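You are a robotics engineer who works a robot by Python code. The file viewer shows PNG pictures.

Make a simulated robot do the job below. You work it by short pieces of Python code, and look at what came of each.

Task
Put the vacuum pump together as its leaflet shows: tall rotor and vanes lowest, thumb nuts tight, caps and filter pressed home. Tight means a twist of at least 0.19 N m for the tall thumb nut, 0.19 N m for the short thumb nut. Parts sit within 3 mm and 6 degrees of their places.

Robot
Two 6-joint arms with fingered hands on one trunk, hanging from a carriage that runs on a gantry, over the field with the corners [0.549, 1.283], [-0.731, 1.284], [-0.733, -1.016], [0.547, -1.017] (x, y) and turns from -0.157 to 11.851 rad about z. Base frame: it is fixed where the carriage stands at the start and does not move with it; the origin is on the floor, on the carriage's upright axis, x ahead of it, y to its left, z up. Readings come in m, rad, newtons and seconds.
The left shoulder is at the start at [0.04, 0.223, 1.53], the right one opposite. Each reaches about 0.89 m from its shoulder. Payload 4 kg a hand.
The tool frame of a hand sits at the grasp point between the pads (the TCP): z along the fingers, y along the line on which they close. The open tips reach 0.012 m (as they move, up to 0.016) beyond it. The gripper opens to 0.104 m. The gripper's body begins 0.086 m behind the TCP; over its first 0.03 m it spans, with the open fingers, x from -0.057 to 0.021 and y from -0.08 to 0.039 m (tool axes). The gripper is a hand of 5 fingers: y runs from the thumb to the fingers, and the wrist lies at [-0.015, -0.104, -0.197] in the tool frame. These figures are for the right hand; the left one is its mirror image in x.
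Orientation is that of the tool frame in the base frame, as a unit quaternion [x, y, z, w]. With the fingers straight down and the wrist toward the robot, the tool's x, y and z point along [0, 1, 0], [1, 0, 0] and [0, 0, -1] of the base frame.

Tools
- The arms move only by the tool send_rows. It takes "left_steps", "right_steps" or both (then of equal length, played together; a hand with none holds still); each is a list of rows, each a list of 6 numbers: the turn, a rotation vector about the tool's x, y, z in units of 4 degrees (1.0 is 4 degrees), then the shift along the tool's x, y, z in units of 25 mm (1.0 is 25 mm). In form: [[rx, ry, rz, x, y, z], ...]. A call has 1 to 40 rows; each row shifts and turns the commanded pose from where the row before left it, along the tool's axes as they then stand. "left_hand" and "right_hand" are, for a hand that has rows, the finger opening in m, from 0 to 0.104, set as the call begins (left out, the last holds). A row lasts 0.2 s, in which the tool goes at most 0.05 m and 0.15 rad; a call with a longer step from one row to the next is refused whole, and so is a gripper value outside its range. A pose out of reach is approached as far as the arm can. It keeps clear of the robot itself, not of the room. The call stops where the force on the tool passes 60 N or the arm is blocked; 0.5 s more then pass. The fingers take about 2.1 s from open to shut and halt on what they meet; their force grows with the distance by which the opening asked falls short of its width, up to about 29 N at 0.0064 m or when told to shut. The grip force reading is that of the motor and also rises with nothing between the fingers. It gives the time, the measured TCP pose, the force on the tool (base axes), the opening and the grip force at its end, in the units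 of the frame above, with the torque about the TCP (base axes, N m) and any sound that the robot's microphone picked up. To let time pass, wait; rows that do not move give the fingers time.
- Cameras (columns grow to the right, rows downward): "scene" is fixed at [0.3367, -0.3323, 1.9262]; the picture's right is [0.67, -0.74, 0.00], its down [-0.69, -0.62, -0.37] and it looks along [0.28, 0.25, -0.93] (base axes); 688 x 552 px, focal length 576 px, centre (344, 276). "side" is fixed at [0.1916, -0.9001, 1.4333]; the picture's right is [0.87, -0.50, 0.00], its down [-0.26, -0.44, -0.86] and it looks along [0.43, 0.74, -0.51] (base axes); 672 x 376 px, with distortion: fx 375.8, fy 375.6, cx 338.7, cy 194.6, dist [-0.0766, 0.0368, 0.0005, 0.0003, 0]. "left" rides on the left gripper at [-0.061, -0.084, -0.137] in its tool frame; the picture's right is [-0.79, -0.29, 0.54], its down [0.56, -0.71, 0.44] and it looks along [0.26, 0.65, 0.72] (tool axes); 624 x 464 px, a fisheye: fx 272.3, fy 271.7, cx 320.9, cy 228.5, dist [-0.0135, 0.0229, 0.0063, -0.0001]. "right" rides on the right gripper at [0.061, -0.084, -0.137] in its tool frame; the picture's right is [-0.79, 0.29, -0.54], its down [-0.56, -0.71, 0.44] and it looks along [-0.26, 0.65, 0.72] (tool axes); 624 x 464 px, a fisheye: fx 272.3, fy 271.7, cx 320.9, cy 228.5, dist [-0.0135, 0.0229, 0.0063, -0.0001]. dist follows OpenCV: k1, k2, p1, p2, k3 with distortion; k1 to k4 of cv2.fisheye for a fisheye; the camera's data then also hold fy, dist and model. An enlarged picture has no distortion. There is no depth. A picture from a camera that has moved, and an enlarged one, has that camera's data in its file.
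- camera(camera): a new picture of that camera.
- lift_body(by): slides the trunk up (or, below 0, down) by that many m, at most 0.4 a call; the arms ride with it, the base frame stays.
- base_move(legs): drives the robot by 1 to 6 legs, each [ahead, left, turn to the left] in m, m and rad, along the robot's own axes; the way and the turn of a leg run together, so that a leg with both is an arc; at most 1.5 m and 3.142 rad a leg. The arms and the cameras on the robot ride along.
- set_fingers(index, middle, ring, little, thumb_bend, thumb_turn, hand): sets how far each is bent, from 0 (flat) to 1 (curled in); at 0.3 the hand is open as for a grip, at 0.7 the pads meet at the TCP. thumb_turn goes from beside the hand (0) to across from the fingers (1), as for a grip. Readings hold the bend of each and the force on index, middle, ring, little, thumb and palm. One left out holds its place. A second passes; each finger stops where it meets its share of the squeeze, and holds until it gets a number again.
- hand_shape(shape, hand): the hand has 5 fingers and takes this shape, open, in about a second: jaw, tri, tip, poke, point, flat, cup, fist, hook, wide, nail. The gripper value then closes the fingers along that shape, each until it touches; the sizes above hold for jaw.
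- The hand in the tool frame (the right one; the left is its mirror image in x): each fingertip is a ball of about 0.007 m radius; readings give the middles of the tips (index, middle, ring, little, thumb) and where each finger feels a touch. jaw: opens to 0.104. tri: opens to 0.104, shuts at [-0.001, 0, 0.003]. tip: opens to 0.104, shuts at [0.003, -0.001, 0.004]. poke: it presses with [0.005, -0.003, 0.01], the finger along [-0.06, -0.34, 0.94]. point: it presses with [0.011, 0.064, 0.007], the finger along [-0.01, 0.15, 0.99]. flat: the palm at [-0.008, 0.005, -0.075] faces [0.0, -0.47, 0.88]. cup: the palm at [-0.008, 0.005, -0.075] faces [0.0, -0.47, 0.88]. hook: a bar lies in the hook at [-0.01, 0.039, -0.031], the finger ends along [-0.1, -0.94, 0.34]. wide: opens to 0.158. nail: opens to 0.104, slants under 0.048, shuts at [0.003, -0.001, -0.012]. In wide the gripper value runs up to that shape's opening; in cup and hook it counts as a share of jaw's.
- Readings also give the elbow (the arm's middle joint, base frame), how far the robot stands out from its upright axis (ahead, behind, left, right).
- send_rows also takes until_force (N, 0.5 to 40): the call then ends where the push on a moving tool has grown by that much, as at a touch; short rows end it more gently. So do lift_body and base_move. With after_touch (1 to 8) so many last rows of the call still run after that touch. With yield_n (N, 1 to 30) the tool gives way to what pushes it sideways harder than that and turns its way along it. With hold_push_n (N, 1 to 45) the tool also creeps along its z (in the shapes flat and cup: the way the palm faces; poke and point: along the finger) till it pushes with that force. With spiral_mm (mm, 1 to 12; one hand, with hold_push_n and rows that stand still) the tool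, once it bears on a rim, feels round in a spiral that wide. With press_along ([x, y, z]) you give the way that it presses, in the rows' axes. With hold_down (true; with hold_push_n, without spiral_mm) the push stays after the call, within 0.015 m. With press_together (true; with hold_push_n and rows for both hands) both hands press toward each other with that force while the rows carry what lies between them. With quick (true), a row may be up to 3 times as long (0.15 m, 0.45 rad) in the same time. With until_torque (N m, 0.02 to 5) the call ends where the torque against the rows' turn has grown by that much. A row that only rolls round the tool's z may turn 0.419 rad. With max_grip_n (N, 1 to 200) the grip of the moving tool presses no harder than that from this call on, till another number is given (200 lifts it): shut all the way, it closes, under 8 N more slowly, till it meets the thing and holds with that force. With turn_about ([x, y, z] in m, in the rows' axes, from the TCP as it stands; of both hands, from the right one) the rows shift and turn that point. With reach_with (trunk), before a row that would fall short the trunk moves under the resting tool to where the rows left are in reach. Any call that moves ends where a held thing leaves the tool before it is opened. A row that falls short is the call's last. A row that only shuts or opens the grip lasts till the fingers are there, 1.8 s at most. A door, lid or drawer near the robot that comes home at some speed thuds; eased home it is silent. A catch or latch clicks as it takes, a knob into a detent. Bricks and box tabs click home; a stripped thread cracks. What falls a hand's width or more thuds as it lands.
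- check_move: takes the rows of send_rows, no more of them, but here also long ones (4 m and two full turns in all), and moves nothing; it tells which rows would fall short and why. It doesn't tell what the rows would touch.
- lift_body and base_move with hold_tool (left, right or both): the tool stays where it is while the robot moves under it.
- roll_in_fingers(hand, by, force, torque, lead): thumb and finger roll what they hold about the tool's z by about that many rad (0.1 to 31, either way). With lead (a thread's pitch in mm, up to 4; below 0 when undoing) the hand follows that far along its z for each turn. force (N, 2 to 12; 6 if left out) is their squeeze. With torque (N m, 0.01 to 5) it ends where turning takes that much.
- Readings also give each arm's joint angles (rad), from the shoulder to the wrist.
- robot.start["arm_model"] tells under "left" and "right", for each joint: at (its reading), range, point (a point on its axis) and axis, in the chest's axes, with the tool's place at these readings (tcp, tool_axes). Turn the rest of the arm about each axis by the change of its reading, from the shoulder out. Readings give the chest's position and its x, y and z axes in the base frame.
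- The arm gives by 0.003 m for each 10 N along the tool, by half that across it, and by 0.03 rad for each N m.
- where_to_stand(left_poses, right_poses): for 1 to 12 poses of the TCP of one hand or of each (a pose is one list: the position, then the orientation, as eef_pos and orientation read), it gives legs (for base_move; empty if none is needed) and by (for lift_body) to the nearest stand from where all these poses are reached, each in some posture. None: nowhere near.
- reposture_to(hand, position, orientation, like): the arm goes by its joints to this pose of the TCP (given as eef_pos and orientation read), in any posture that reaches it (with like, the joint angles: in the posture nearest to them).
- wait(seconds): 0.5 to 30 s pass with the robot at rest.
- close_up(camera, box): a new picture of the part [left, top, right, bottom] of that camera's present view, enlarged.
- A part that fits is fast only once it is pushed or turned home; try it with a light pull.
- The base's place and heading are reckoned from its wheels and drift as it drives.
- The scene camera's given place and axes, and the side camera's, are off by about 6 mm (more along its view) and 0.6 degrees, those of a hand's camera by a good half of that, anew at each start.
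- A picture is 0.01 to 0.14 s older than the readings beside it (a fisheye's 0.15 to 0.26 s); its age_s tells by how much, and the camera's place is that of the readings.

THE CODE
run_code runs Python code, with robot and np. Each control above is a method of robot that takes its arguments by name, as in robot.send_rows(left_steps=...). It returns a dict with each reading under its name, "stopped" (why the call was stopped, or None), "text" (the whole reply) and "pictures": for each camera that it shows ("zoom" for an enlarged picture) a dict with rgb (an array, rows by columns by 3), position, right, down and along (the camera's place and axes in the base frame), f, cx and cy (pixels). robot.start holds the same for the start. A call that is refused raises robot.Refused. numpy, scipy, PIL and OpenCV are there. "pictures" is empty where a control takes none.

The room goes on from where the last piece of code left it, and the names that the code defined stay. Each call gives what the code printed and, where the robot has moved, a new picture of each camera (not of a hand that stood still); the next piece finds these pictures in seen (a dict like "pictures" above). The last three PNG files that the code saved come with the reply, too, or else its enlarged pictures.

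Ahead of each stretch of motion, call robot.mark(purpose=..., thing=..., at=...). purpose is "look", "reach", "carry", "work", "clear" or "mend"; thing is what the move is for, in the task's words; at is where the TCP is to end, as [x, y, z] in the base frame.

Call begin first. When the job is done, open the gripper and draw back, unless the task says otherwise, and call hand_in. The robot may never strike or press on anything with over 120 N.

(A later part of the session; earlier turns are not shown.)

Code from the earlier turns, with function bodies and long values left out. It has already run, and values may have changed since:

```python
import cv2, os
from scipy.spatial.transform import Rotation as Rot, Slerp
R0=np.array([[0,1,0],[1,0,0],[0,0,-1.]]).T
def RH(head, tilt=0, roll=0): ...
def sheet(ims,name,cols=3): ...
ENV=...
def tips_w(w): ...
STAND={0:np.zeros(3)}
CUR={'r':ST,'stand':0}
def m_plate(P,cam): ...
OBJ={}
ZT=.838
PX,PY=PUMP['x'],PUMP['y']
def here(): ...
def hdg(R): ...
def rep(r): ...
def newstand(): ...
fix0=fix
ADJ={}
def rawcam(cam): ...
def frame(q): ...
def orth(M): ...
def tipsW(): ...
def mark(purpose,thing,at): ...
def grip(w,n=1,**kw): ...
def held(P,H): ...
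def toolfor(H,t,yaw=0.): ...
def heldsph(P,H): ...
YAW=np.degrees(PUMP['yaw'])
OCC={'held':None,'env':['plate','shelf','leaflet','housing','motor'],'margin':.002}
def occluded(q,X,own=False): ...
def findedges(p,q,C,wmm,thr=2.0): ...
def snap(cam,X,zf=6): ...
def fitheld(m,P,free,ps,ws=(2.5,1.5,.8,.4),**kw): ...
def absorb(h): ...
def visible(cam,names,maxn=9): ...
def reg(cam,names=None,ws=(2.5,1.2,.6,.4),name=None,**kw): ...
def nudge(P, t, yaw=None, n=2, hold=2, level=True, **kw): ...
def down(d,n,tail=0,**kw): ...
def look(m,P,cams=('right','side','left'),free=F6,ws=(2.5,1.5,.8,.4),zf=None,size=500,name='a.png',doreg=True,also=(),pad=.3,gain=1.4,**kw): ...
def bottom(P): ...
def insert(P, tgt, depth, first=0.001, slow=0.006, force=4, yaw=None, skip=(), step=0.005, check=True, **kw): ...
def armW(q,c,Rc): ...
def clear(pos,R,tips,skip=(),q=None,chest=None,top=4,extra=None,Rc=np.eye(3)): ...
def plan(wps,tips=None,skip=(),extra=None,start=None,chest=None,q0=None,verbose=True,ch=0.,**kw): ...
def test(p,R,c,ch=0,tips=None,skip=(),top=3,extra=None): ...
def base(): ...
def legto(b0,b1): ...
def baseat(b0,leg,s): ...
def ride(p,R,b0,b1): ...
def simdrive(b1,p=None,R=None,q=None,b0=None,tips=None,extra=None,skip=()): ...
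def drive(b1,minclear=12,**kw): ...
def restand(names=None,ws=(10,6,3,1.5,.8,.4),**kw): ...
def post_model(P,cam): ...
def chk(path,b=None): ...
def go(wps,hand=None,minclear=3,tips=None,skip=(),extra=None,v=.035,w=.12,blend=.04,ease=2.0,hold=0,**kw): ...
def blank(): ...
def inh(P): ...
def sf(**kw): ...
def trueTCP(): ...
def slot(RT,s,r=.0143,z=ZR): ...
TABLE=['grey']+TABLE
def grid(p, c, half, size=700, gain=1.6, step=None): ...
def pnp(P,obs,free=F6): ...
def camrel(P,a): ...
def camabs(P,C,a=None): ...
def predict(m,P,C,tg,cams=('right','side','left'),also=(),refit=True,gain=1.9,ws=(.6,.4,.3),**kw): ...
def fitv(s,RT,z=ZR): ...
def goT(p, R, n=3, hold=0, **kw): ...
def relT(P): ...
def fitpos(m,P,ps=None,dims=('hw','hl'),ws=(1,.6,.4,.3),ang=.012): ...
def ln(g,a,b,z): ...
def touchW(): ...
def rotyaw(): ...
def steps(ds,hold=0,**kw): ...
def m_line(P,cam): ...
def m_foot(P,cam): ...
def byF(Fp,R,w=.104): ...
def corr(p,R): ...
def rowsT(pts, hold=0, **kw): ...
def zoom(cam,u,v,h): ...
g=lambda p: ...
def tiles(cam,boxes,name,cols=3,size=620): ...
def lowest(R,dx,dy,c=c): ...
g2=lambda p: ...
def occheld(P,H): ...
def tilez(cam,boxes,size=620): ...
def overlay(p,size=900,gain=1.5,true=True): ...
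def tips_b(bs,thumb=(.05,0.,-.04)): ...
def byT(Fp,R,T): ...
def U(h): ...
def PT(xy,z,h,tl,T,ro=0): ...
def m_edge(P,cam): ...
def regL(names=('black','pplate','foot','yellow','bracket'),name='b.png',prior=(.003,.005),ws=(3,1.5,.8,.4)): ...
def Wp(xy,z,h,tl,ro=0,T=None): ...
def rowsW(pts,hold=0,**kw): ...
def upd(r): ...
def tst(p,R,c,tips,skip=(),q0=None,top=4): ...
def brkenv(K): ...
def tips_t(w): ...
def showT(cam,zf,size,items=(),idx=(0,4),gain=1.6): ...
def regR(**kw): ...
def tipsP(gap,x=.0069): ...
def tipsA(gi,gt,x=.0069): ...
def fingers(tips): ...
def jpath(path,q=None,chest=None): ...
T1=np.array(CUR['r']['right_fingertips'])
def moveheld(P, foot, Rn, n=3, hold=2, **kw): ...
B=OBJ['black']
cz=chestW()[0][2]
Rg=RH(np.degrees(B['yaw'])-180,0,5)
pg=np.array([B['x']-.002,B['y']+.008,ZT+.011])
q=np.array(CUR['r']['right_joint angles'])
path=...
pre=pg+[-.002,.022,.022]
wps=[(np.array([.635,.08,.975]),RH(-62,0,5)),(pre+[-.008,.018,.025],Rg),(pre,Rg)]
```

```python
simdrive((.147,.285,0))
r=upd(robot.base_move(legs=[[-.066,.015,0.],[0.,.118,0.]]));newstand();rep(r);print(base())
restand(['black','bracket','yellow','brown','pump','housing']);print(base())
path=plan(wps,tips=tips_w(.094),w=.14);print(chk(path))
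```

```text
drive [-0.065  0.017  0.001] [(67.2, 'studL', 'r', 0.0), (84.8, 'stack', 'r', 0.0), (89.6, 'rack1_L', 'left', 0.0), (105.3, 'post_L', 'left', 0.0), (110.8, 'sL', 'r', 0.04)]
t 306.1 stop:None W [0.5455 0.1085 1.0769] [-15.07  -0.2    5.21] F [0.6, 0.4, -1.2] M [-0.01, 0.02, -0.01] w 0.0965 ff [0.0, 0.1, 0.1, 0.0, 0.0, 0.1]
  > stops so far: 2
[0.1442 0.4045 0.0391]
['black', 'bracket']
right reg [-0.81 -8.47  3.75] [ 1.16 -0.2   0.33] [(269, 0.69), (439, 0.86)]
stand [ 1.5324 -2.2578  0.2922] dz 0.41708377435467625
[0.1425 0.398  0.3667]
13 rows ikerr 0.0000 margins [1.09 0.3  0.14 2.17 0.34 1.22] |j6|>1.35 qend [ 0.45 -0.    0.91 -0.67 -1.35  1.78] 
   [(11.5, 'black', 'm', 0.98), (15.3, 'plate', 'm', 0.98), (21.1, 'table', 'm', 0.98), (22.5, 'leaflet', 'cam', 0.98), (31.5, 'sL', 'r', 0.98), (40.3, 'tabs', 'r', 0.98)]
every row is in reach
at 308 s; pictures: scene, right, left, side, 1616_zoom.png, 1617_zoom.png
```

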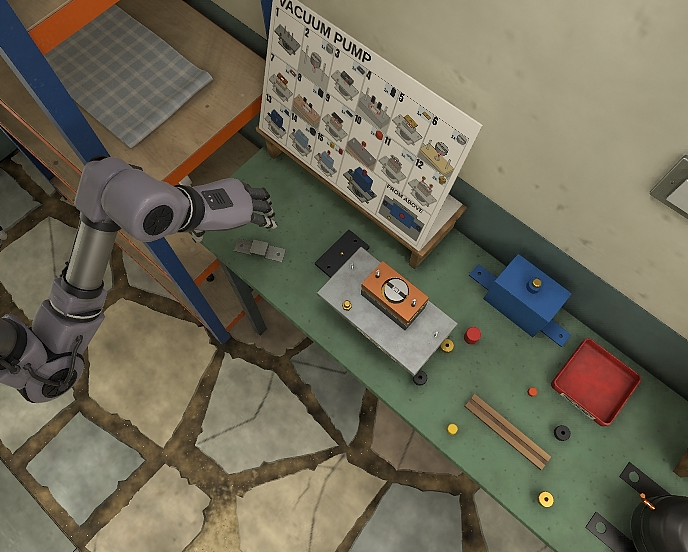

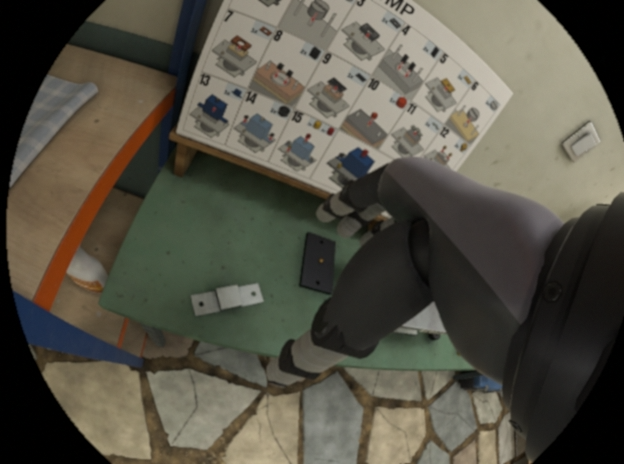

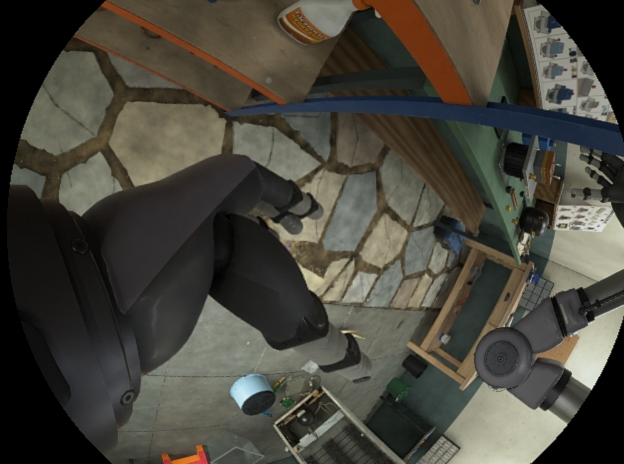

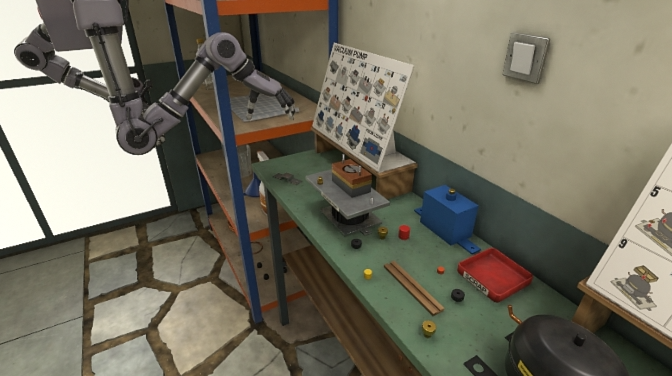

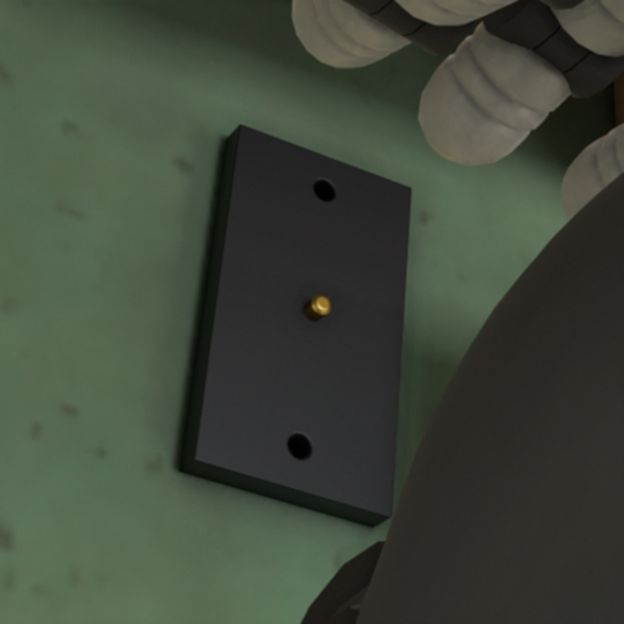

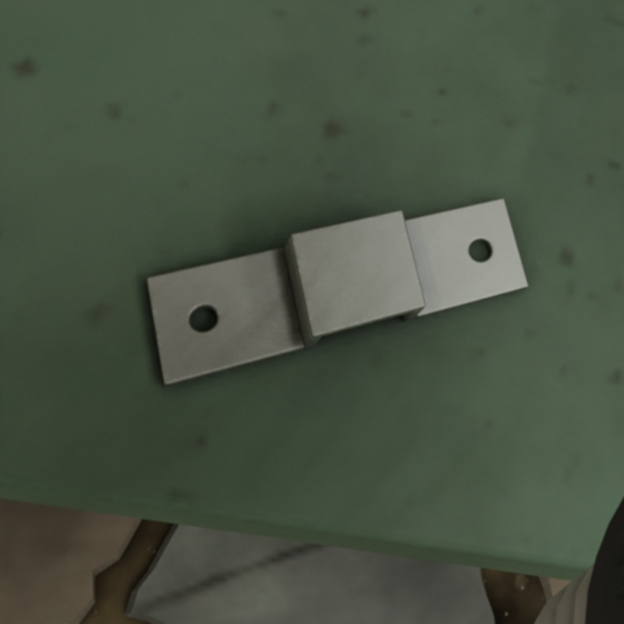

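```python
def restand(names=None,ws=(10,6,3,1.5,.8,.4),prior=(.02,.004),**kw):
    ADJ.pop('right',None);pics=reg('right',names,ws=ws,prior=prior,**kw);a=ADJ['right']
    raw=rawcam('right');raw.pop('adj',None);q0=fix0(raw)
    D=a['pose'][1]@orth(frame(q0)).T;p,_=here();ptrue=a['pose'][0]+D@(p-q0['position'])
    dth=np.arctan2(D[1,0]-D[0,1],D[0,0]+D[1,1]);s=STAND[CUR['stand']].copy();s[2]+=dth;STAND[CUR['stand']]=s;s[:2]+=(ptrue-here()[0])[:2]
    print('stand',s*[1000,1000,57.3],'dz',(ptrue-p)[2]*1000);return pics
STAND[CUR['stand']]=STAND[CUR['stand']-1].copy()
restand(['black','bracket'],prior=(.02,.0005));print(base())
```

```text
['black', 'bracket']
right reg [ 0.47 -5.58  4.13] [ 0.84 -0.    0.23] [(285, 0.74), (438, 0.95)]
stand [ 1.7509 -0.0745  0.1931] dz 0.9150958013373067
[0.1437 0.401  0.2676]
at 310 s; pictures: 1620_zoom.png, 1621_zoom.png
```

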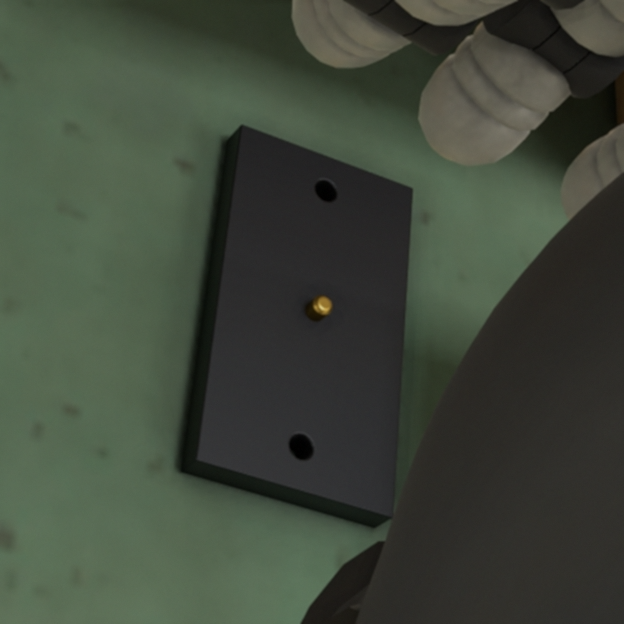

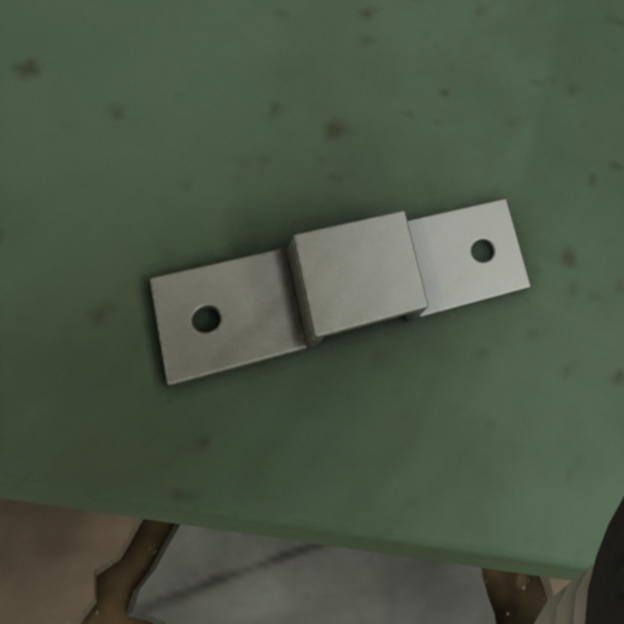

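```python
pre=pg+[-.002,.024,.025]
wps=[(np.array([.635,.08,.975]),RH(-62,0,5)),(pre+[-.008,.018,.025],Rg),(pre,Rg)]
mark('reach','black cover plate',pre)
go(wps,hand=.09,tips=tips_w(.094),minclear=8,hold=2,w=.14)
regL(('black','foot','pplate'),prior=(.004,.004),ws=(5,3,1.5,.8,.4))
T1=np.array(CUR['r']['right_fingertips']);print(T1)
pt,Rt=trueTCP();print(np.round((pt-pre)*1000,1),hdg(Rt))
```

```text
13 rows ikerr 0.0000 margins [1.09 0.31 0.14 2.17 0.34 1.23] |j6|>1.36 qend [ 0.44 -0.    0.93 -0.67 -1.36  1.77] 
   [(14.5, 'black', 'm', 0.98), (15.4, 'plate', 'm', 0.98), (23.4, 'leaflet', 'cam', 0.98), (24.1, 'table', 'm', 0.98), (32.3, 'sL', 'r', 0.98), (43.5, 'tabs', 'r', 0.98)]
t 314.7 stop:None W [0.6937 0.029  0.8743] [-91.42   0.16   4.93] F [-0.3, -0.1, -0.6] M [-0.05, -0.01, -0.02] w 0.0898 ff [0.0, 0.0, 0.0, 0.0, 0.0, 0.0]
  > right joints allow a turn about the tool's z of: [0.698, -3.142]
  > stops so far: 2
  miss mm [-0.36  1.87  0.3 ] deg [-0.16  0.07 -0.12]
['black', 'foot', 'pplate']
right reg [ 0.14 -0.87  1.92] [ 0.02 -0.7  -0.13] [(148, 0.53), (23, 1.0), (115, 0.73)]
true-here [ 0.8  0.4 -1.4] [-0.14 -0.04  0.7 ]
[[ 0.0099  0.0505  0.0034]
 [-0.0098  0.0515  0.0033]
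 [-0.0306  0.0519  0.0003]
 [-0.0544  0.0494 -0.016 ]
 [ 0.0005 -0.0529  0.0034]]
[ 0.4  2.3 -1.1] [-91.5562   0.1193   5.6351]
at 315 s; pictures: scene, right, side, b.png
```

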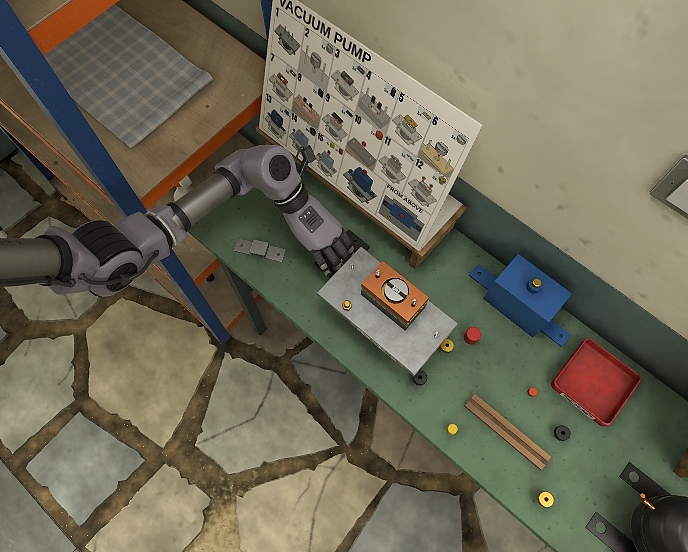

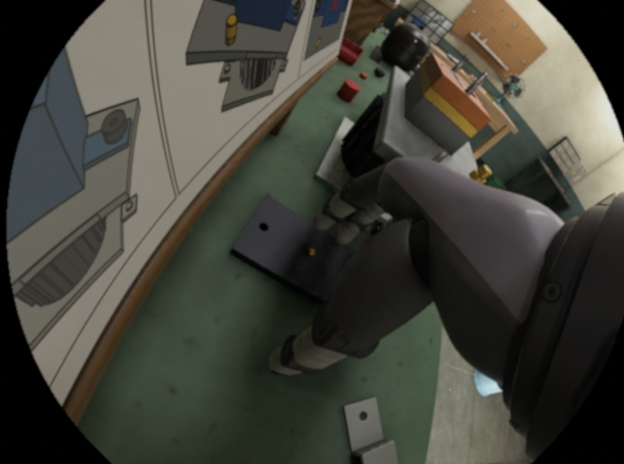

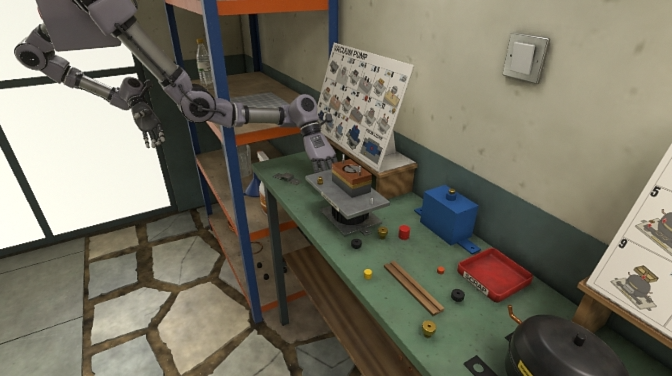

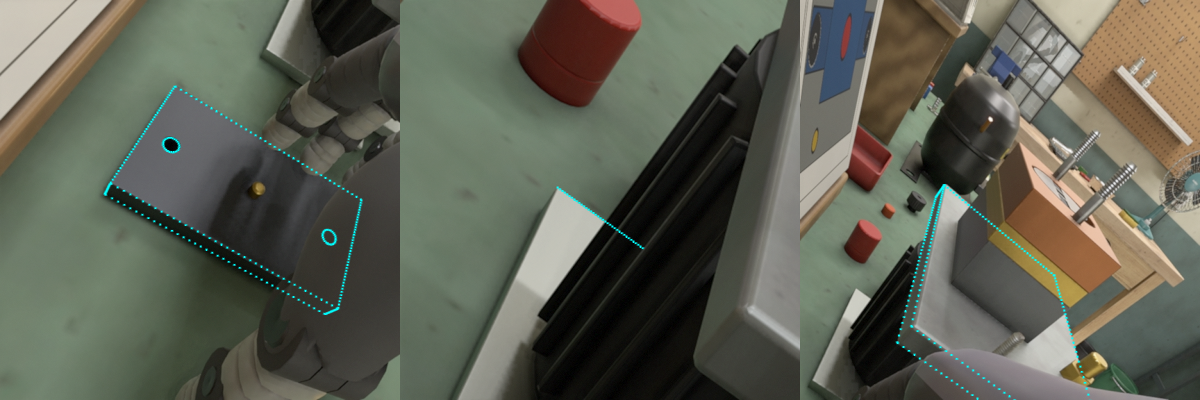

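```python
pg=np.array([B['x']+.001,B['y']+.007,ZT+.011])
pts=[(pg+[-.001,.012,.019],Rg),(pg+[0,.002,.012],Rg),(pg+[0,0,.006],Rg),(pg+[0,0,.002],Rg),(pg+[0,0,-.001],Rg),(pg+[0,0,-.004],Rg)]
for p,R in pts: print(clear(p,R,T1,skip=('table',),top=3))
mark('reach','black cover plate',pg)
rowsT(pts,until_force=5)
print(tipsW(),touchW())
```

```text
[(8.4, 'plate', 'm'), (9.7, 'black', 'm'), (17.7, 'leaflet', 'cam')]
[(5.0, 'plate', 'm'), (9.5, 'black', 'm'), (14.6, 'leaflet', 'cam')]
[(7.4, 'plate', 'm'), (8.4, 'black', 'i'), (12.8, 'leaflet', 'cam')]
[(7.7, 'black', 'i'), (10.0, 'plate', 'm'), (11.5, 'leaflet', 'cam')]
[(7.7, 'black', 'i'), (10.6, 'leaflet', 'cam'), (11.6, 'plate', 'm')]
[(7.7, 'black', 'i'), (9.7, 'leaflet', 'cam'), (12.9, 'tabs', 'r')]
t 317.2 stop:stopped in row 6 (right hand): the force on the tool changed by as much as was asked; the commanded pose now lies on the row's line, as far along as the tool got W [ 0.7017 -0.0004  0.8531] [-90.96   0.18   4.7 ] F [-0.1, 0.4, 0.8] M [-0.06, 0.02, 0.01] w 0.09 ff [0.0, 0.7, 0.0, 0.0, 0.0, 0.1]
  > right joints allow a turn about the tool's z of: [0.349, -2.793]
  > stops so far: 2
  > stopped in row 6 (right hand): the force on the tool changed by as much as was asked; the commanded pose now lies on the row's line, as far along as the tool got
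[[ 0.711  -0.0511  0.8507]
 [ 0.6914 -0.0518  0.8492]
 [ 0.6704 -0.0518  0.8505]
 [ 0.6454 -0.0488  0.8647]
 [ 0.7034  0.0525  0.8496]] [None, array([ 0.6882, -0.0551,  0.8404]), None, None, None]
at 317 s; pictures: scene, right, side
```

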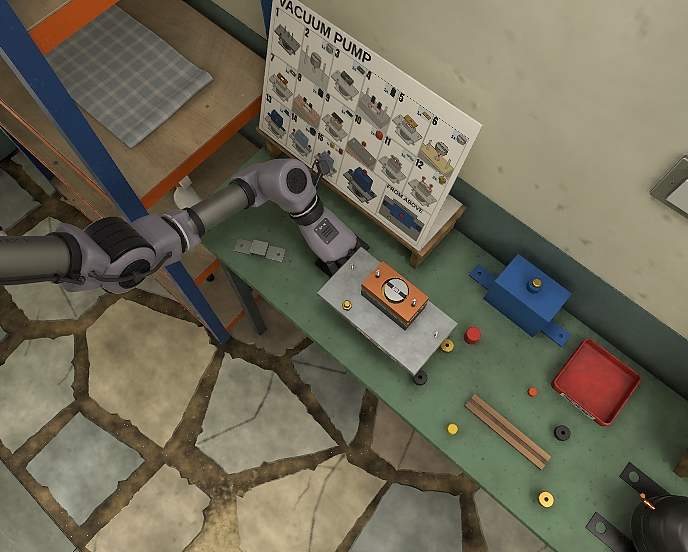

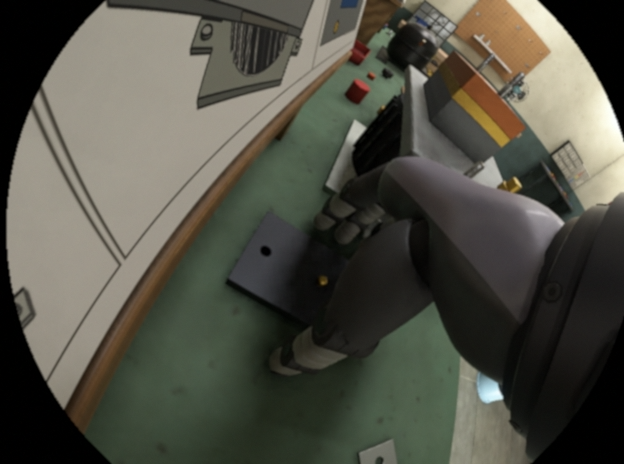

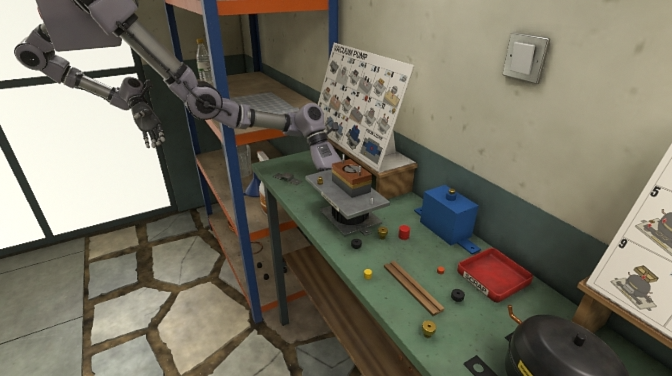

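```python
steps([[0,.5,-1.5],[0,1,-3]],hold=0)
grip(.034,3)
print(tipsW(),touchW())
regL(('foot','pplate','red'),prior=(.002,.002))
Pb=dict(B,rx=0,ry=0);pt,Rt=trueTCP();Pb['y']=pt[1]
Pb=look(m_plate,Pb,cams=('right','scene'),free=['x','y','yaw'],doreg=False,ws=(4,2,1,.5),size=700,gain=1.8)
inh(Pb)
```

```text
t 317.9 stop:None W [0.7019 0.0003 0.8516] [-90.86   0.42   4.48] F [0.2, -0.4, 3.9] M [-0.22, 0.06, 0.0] w 0.09 ff [0.0, 4.2, 0.0, 0.0, 0.0, 0.0]
  > right joints allow a turn about the tool's z of: [0.349, -2.618]
  > stops so far: 2
  tip [ 0.7113 -0.0504  0.8494] [None, array([ 0.6877, -0.0537,  0.8404]), None, None, None]
t 319.7 stop:None W [ 0.7023 -0.      0.852 ] [-90.86   0.42   4.59] F [0.1, -0.8, 4.4] M [-0.16, 0.03, -0.02] w 0.0475 ff [16.0, 11.4, 3.2, 0.0, 27.3, 0.0]
  > right joints allow a turn about the tool's z of: [0.349, -2.618]
  > stops so far: 2
  tips [[0.009, 0.034, 0.0049], [-0.0084, 0.0353, 0.0042], [-0.0287, 0.0352, -0.0006], [-0.0489, 0.0282, -0.0126], [0.0003, -0.0313, 0.0031]] grip 29.3 bend [0.49, 0.49, 0.49, 0.55, 0.57, 1.0]
[[ 0.7112 -0.0342  0.8481]
 [ 0.6937 -0.0352  0.8474]
 [ 0.6731 -0.0348  0.8506]
 [ 0.6521 -0.0274  0.8609]
 [ 0.7033  0.0313  0.8487]] [array([ 0.7115, -0.0298,  0.8486]), array([ 0.6915, -0.0303,  0.8459]), array([ 0.673 , -0.0299,  0.8496]), None, array([0.7025, 0.028 , 0.8487])]
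['foot', 'pplate', 'red']
right reg [-0.14 -0.96 -0.57] [ 0.01 -0.29  0.03] [(25, 1.0), (109, 0.62), (166, 0.9)]
true-here [-1.9 -0.7 -1. ] [ 0.03 -0.01  0.29]
{'x': 696.45, 'y': -2.22, 'yaw': 87.52} [('right', 129, 0.91), ('scene', 96, 0.53)]
in hand [-6.2  2.3  3.9] [  4.6  -0.3 178.3]
at 320 s; pictures: scene, right, side, b.png, a.png
```

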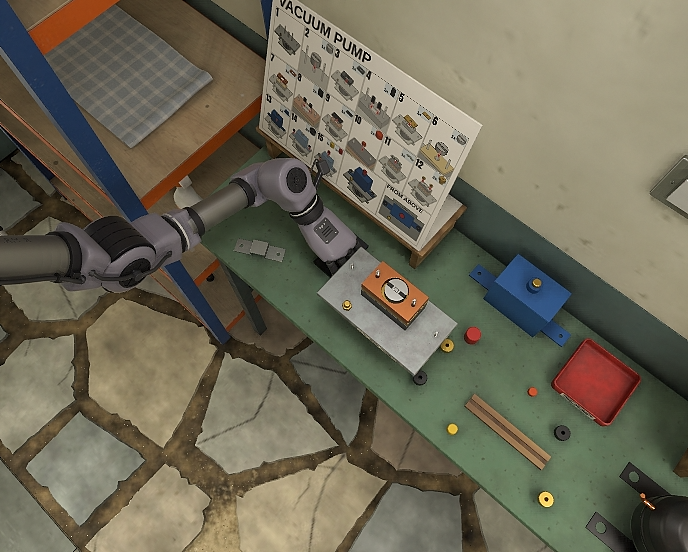

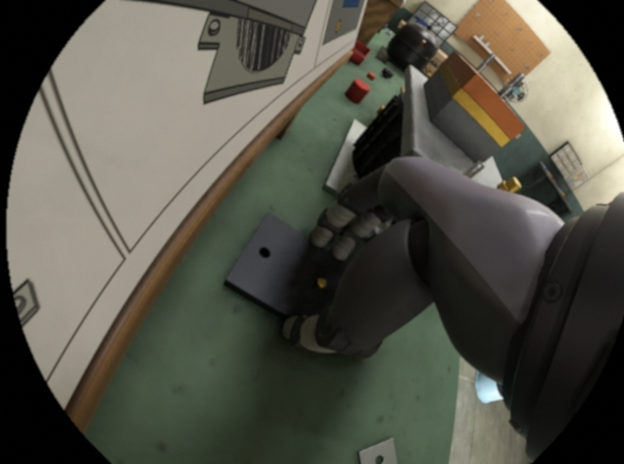

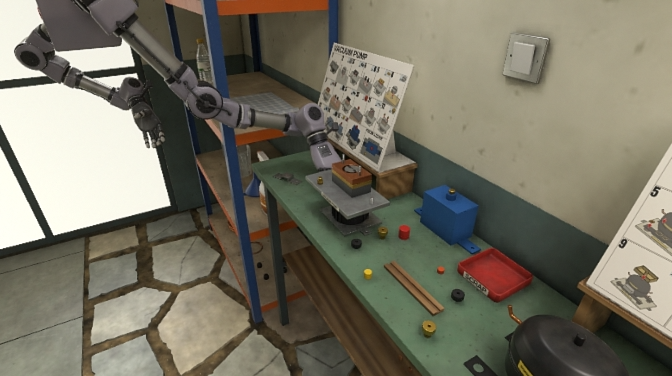

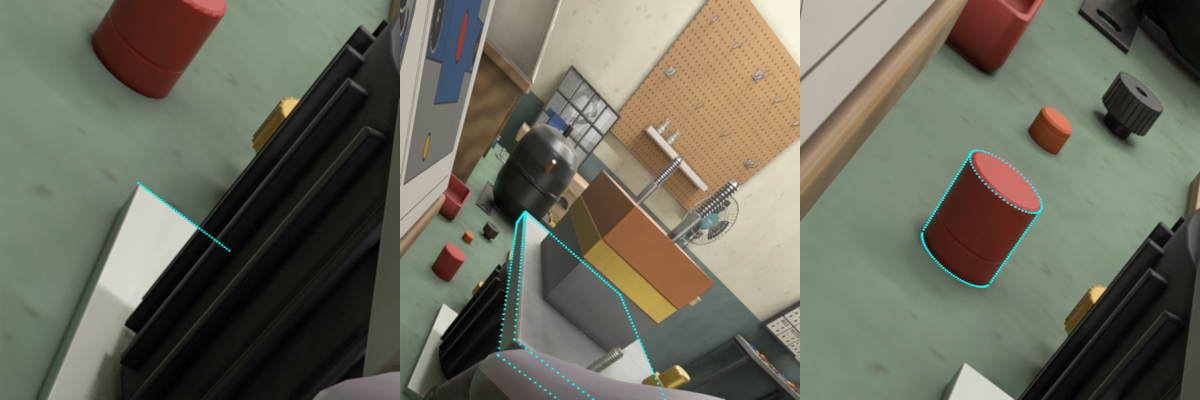

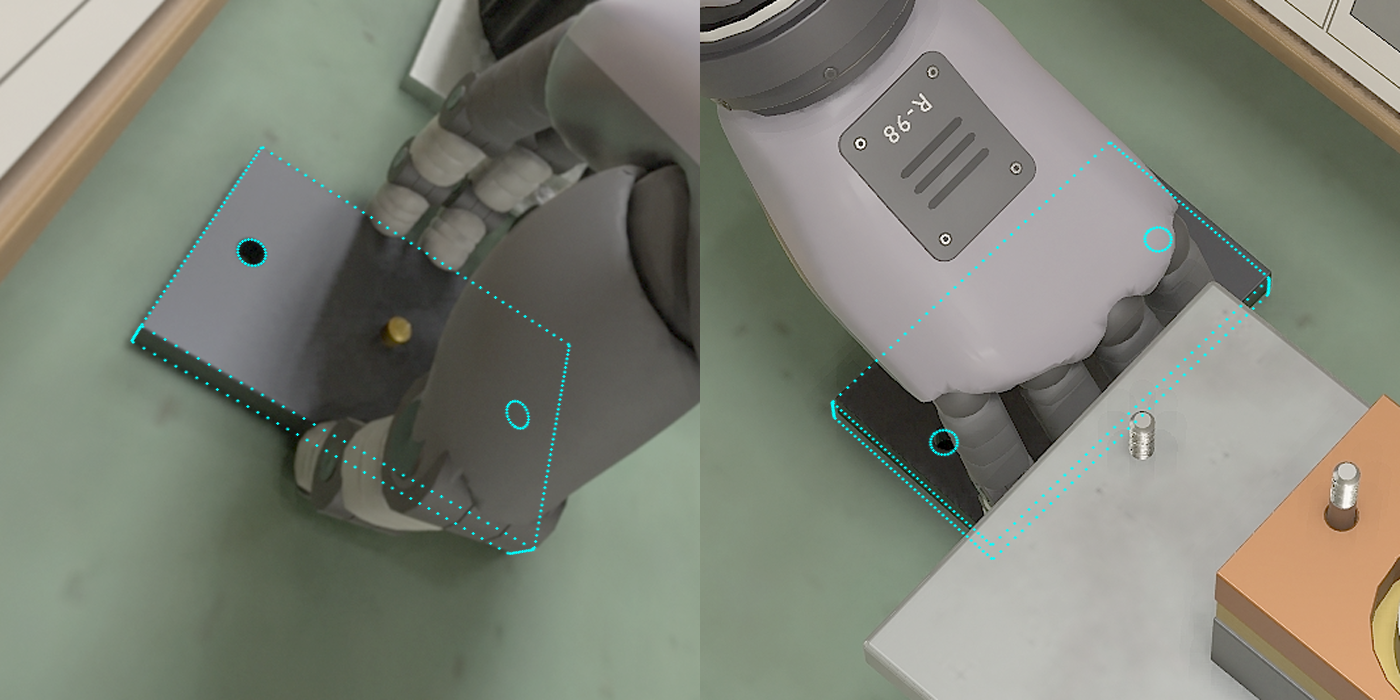

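```python
TABLE.remove('black');ENV.pop('black')
p0,R0n=here();mark('carry','black cover plate',p0+[-.008,.03,.018])
steps([[0,1,4],[-2,8,9],[-6,22,15],[-8,30,18]],hold=2)
regL(('foot','pplate','red','bracket'),prior=(.002,.002))
Hb=inh(Pb) if False else None
pt,Rt=trueTCP();Pb2=dict(Pb,x=Pb['x']-.008,y=Pb['y']+.03,z=Pb['z']+.016)
Pb2=look(m_plate,Pb2,cams=('right','scene','side'),doreg=False,ws=(4,2,1,.5),size=640,gain=1.8)
Hb=inh(Pb2);print(touchW())
```

```text
t 321.5 stop:None W [0.6924 0.0317 0.868 ] [-90.84  -0.04   4.47] F [-0.3, -0.7, -4.4] M [-0.01, 0.01, -0.02] w 0.046 ff [15.8, 9.1, 3.0, 0.0, 27.8, 0.0]
  > right joints allow a turn about the tool's z of: [0.698, -3.142]
  > stops so far: 2
  tip [ 0.7013 -0.0025  0.8638] [array([0.7011, 0.0017, 0.8647]), array([0.6827, 0.002 , 0.8634]), array([0.6637, 0.0022, 0.8643]), None, array([0.692 , 0.06  , 0.8644])]
['foot', 'pplate', 'red', 'bracket']
right reg [ 1.45 -2.99  3.89] [ 0.62 -0.89 -0.48] [(22, 0.32), (113, 0.64), (173, 0.84), (226, 0.93)]
true-here [ 2.  -0.9  1.8] [-0.47 -0.64  0.88]
{'x': 690.09, 'y': 28.68, 'z': 862.51, 'yaw': 88.09, 'rx': 0.43, 'ry': -4.03} [('right', 167, 0.67), ('scene', 87, 0.68), ('side', 41, 0.61)]
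in hand [-2.7  3.   5.3] [  0.5  -0.4 178.9]
[array([0.7011, 0.0017, 0.8647]), array([0.6827, 0.002 , 0.8634]), array([0.6637, 0.0022, 0.8643]), None, array([0.692 , 0.06  , 0.8644])]
at 322 s; pictures: scene, right, side, b.png, a.png
```

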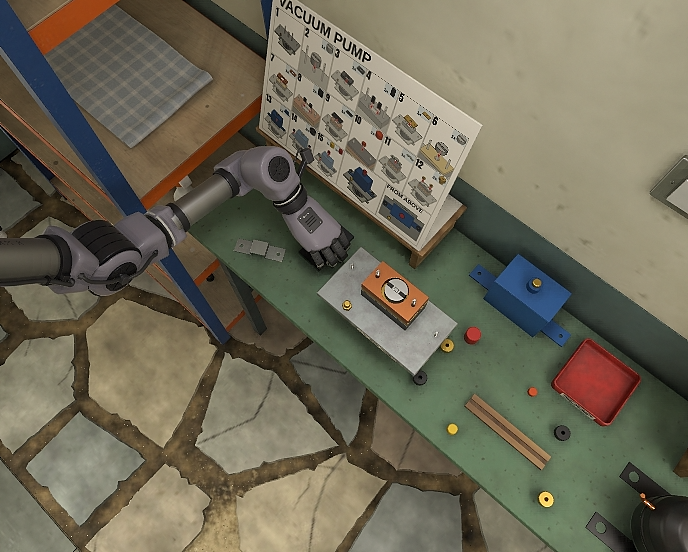

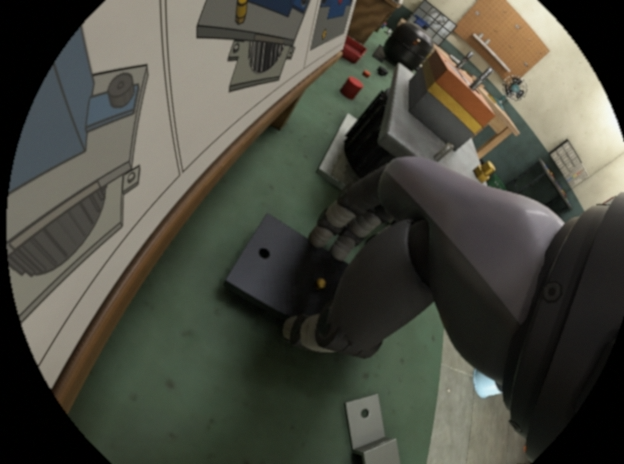

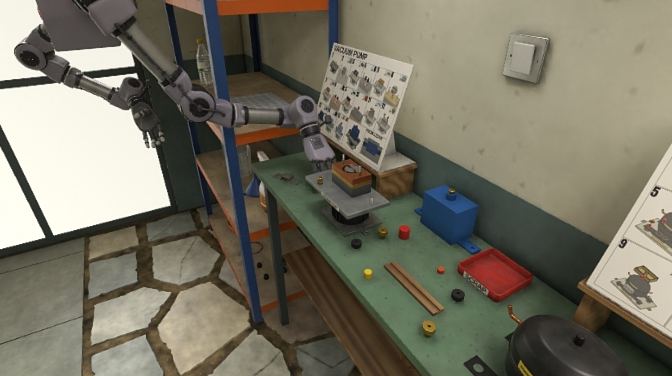

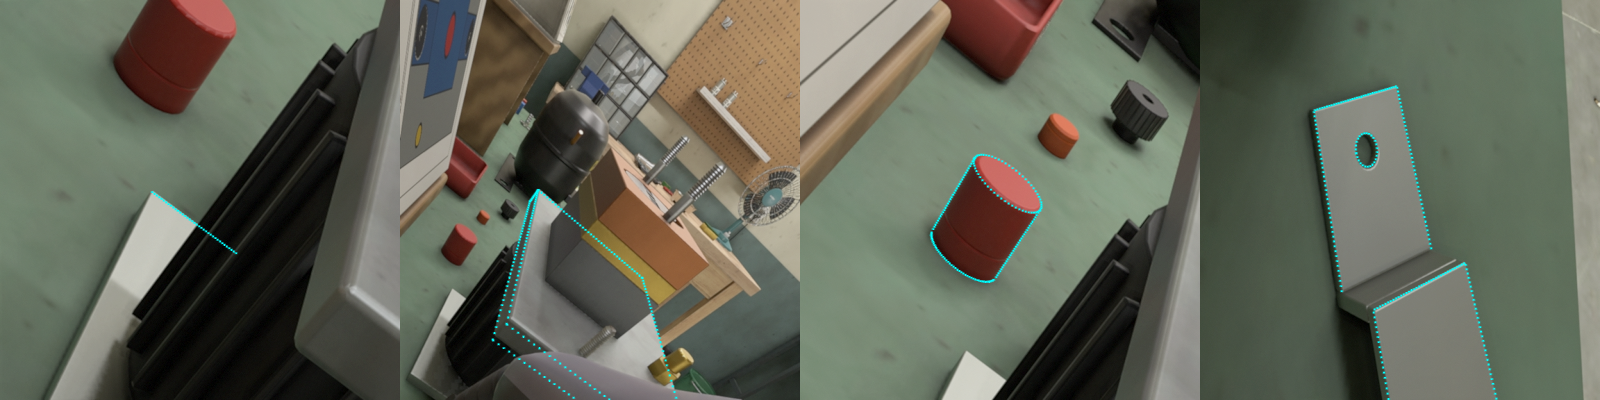

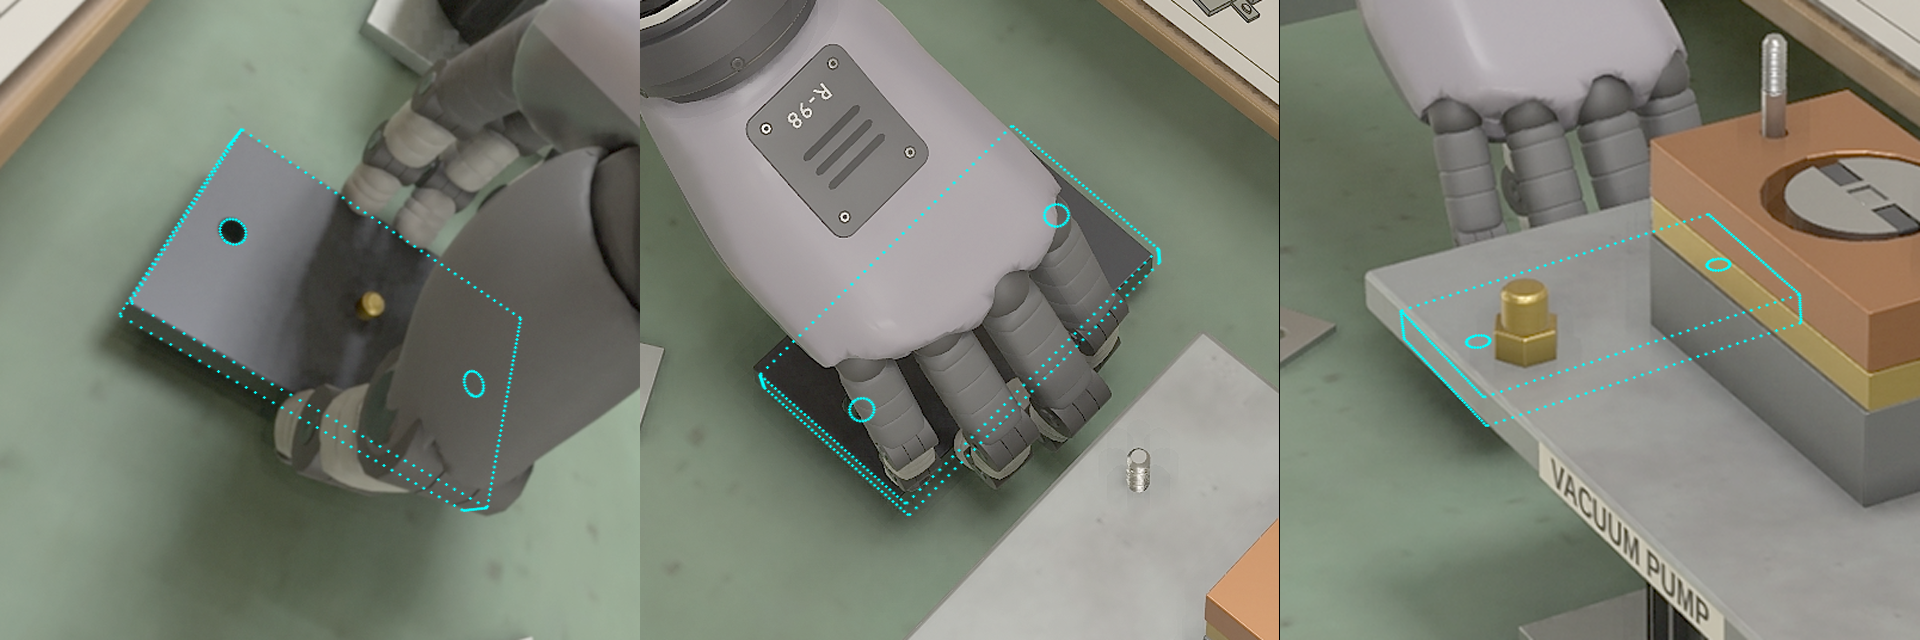

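```python
Hb=(np.array([-.0043,.002,.003]),R0.T@Rot.from_euler('xyz',[-4.9,0,-1.7],degrees=True).as_matrix())
Pb=dict(B,rx=0,ry=0);Pb=held(Pb,Hb);print(Pb)
ex_=heldsph(Pb,Hb);T2=np.array(CUR['r']['right_fingertips'])
pp,Rp=toolfor(Hb,[PX,PY,1.0165+.016+.0098],YAW);print(pp,hdg(Rp))
b1=np.array([.225,.15,0.]);pd,Rd=ride(pp,Rp,b1,base());print(pd)
p0,R0n=here()
wps=[(np.array([.665,.06,.90]),RH(-80,0,4.7)),(np.array([.62,.075,.97]),RH(-45,0,4.7)),(pd,Rd)]
path=plan(wps,tips=T2,extra=ex_,skip=('table',),w=.11);print(chk(path))
for nm,P_,hd in(('orange',OBJ['orange'],0),('orange',OBJ['orange'],-30),('brassN2',OBJ['brassN2'],-20),('blackN2',OBJ['blackN2'],-20)):
    print(nm,hd,tst(np.array([P_['x'],P_['y'],.85]),RH(hd),np.array([b1[0],b1[1],cz]),tips_t(.03),skip=('table',nm),top=2))
```

```text
{'x': 0.6883230396437332, 'y': 0.029725408962881773, 'z': 0.8646725273933752, 'yaw': -1.6149848947747099, 'hw': 0.028814295648582088, 'hl': 0.052026920229495247, 'h': 0.009834146766593525, 'a': 0.04011356699772603, 'rh': 0.0034601373058425625, 'rb': 0, 'eb': 0, 'rx': 0.003344879418864099, 'ry': 0.007403424457267723}
[ 0.6566 -0.159   1.0457] [1.562  0.1452 4.8979]
[0.5779 0.0946 1.0457]
17 rows ikerr 0.0000 margins [1.07 0.34 0.26 2.18 0.53 1.26] |j6|>1.34 qend [-0.09  0.35  2.26  0.34 -1.47  0.24] 
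   [(28.8, 'plate', 'm', 0.0), (30.1, 'leaflet', 'cam', 0.0), (33.2, 'bracket', 'held', 0.03), (43.0, 'sL', 'r', 0.0), (51.3, 'shelf', 'held', 0.2), (64.1, 'tabs', 'm', 0.0)]
every row is in reach
orange 0 (np.float64(0.0), array([ 0.38,  0.64,  0.78,  1.02, -0.75, -0.68]), [(15.0, 'tray', 'i'), (38.7, 'rail', 't')])
orange -30 (np.float64(0.0), array([ 0.26,  0.55,  0.94,  0.36, -0.66,  0.31]), [(2.1, 'tray', 'i'), (39.0, 'blackN2', 'l')])
brassN2 -20 (np.float64(0.0), array([-0.01,  0.88,  0.88,  1.27, -0.53, -0.4 ]), [(11.0, 'rail', 'i'), (68.8, 'blackN2', 'i')])
blackN2 -20 (np.float64(0.0), array([ 0.57,  0.69,  0.39,  1.  , -0.58, -0.6 ]), [(15.0, 'rail', 't'), (27.9, 'tray', 'i')])
at 322 s; pictures: scene, side
```

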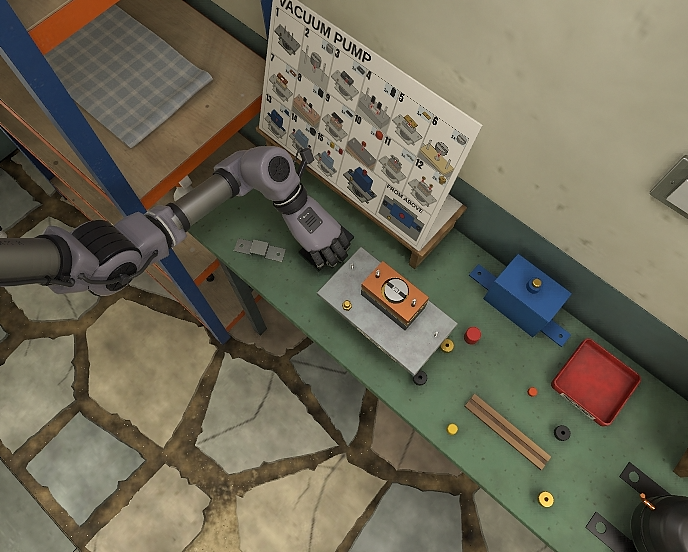

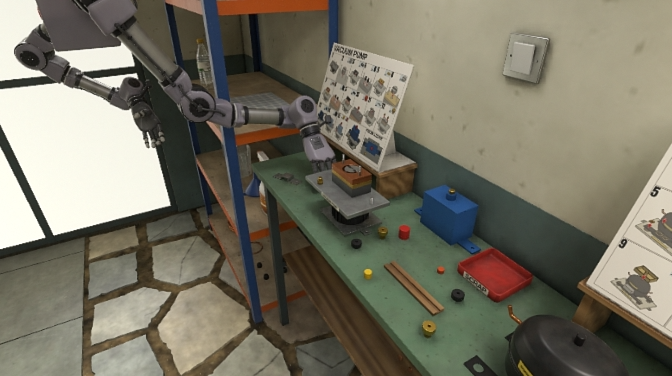

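```python
mark('carry','black cover plate',pd)
im0=robot.close_up(camera='right',box=[200,180,400,380])['pictures']['zoom']['rgb']
go(wps,tips=T2,extra=ex_,skip=('table',),w=.11,hold=1)
im1=robot.close_up(camera='right',box=[200,180,400,380])['pictures']['zoom']['rgb']
sheet([(255*(i/255.)**(1/1.7)).astype(np.uint8) for i in(im0,im1)],'a.png')
print(CUR['r']['right_fingertips'],CUR['r']['right_touch'])
simdrive(b1,extra=ex_)
```

```text
17 rows ikerr 0.0000 margins [1.07 0.34 0.26 2.18 0.53 1.26] |j6|>1.34 qend [-0.09  0.35  2.26  0.34 -1.47  0.24] 
   [(28.8, 'plate', 'm', 0.0), (30.1, 'leaflet', 'cam', 0.0), (33.2, 'bracket', 'held', 0.03), (43.0, 'sL', 'r', 0.0), (51.3, 'shelf', 'held', 0.2), (64.1, 'tabs', 'm', 0.0)]
t 325.1 stop:stopped in row 16 (right hand): the held thing left the tool; the commanded pose is now the measured one W [0.5873 0.0922 1.0326] [-7.45  0.36  4.41] F [0.7, 0.1, -0.4] M [-0.02, 0.0, 0.01] w 0.0321 ff [0.0, 0.1, 0.0, 0.1, 0.0, 0.0]
  > right joints allow a turn about the tool's z of: [1.571, -1.92]
  > heard: thud
  > stops so far: 2
  > stopped in row 16 (right hand): the held thing left the tool; the commanded pose is now the measured one
  miss mm [  9.36  -2.39 -13.05] deg [-0.5  -0.19 -9.28]
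[[0.0077, 0.023, 0.0039], [-0.0108, 0.0241, 0.0036], [-0.028, 0.0247, -0.0005], [-0.0473, 0.0251, -0.0124], [0.0009, -0.0255, 0.0033]] None
drive [ 0.079 -0.252 -0.005] [(2.1, 'studL', 'held', 1.0), (2.8, 'studR', 'held', 1.0), (28.9, 'stack', 'held', 1.0), (62.7, 'inlet', 'held', 0.58), (64.0, 'sL', 'held', 0.79)]
at 325 s; pictures: scene, right, side, a.png
```

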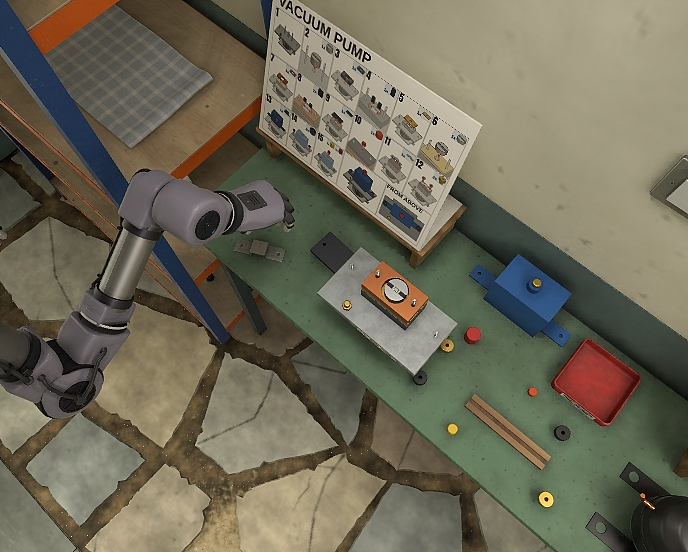

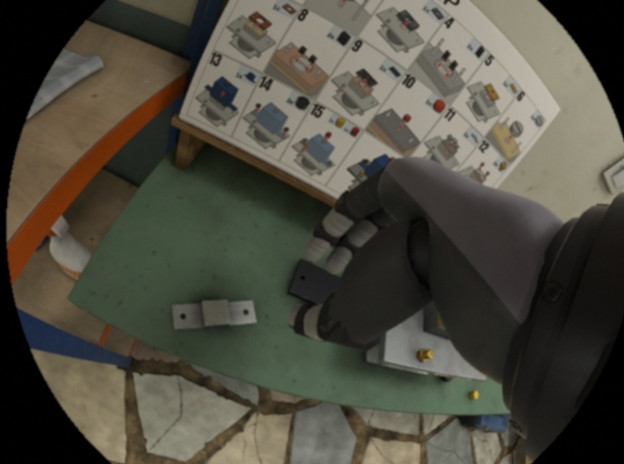

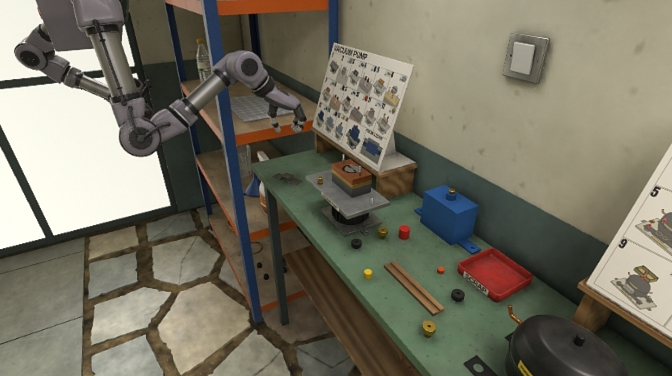

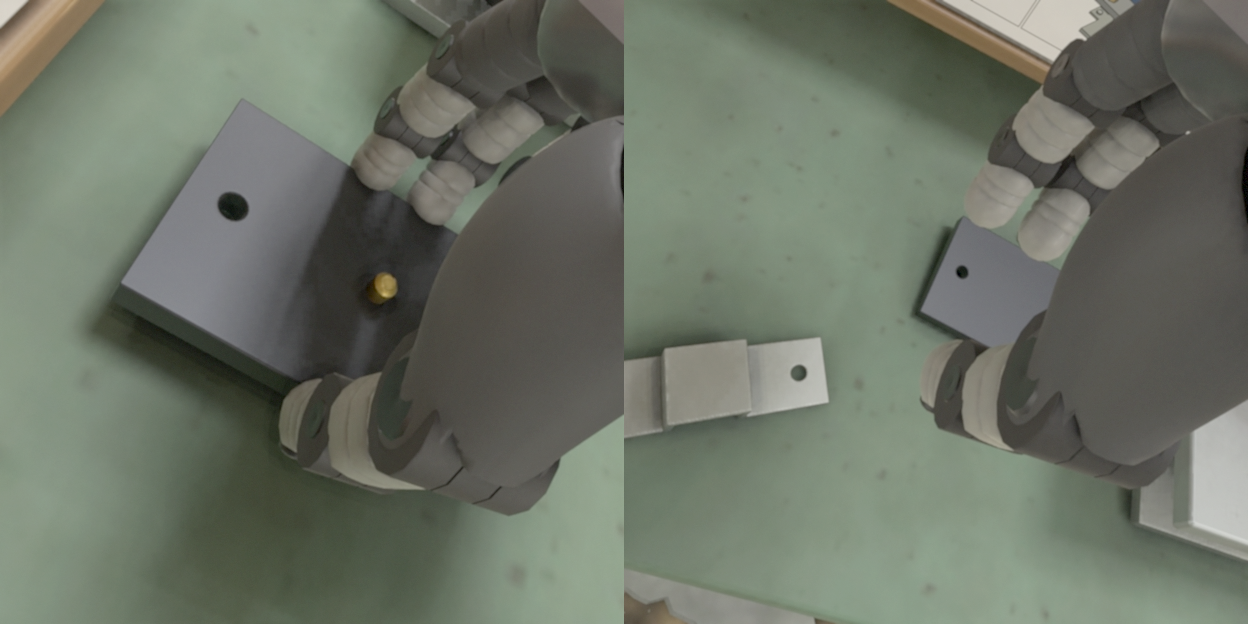

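```python
OCC['held']=None
X=np.array([.68,.0,.845])
ps=[snap('scene',X,6),snap('side',X,6),snap('right',X,4),snap('left',X,8)]
sheet([cv2.resize((255*(p['rgb']/255.)**(1/1.8)).astype(np.uint8),None,fx=900/p['rgb'].shape[1],fy=900/p['rgb'].shape[1],interpolation=cv2.INTER_CUBIC) for p in ps],'a.png',2)
```

```text
at 327 s; pictures: a.png
```

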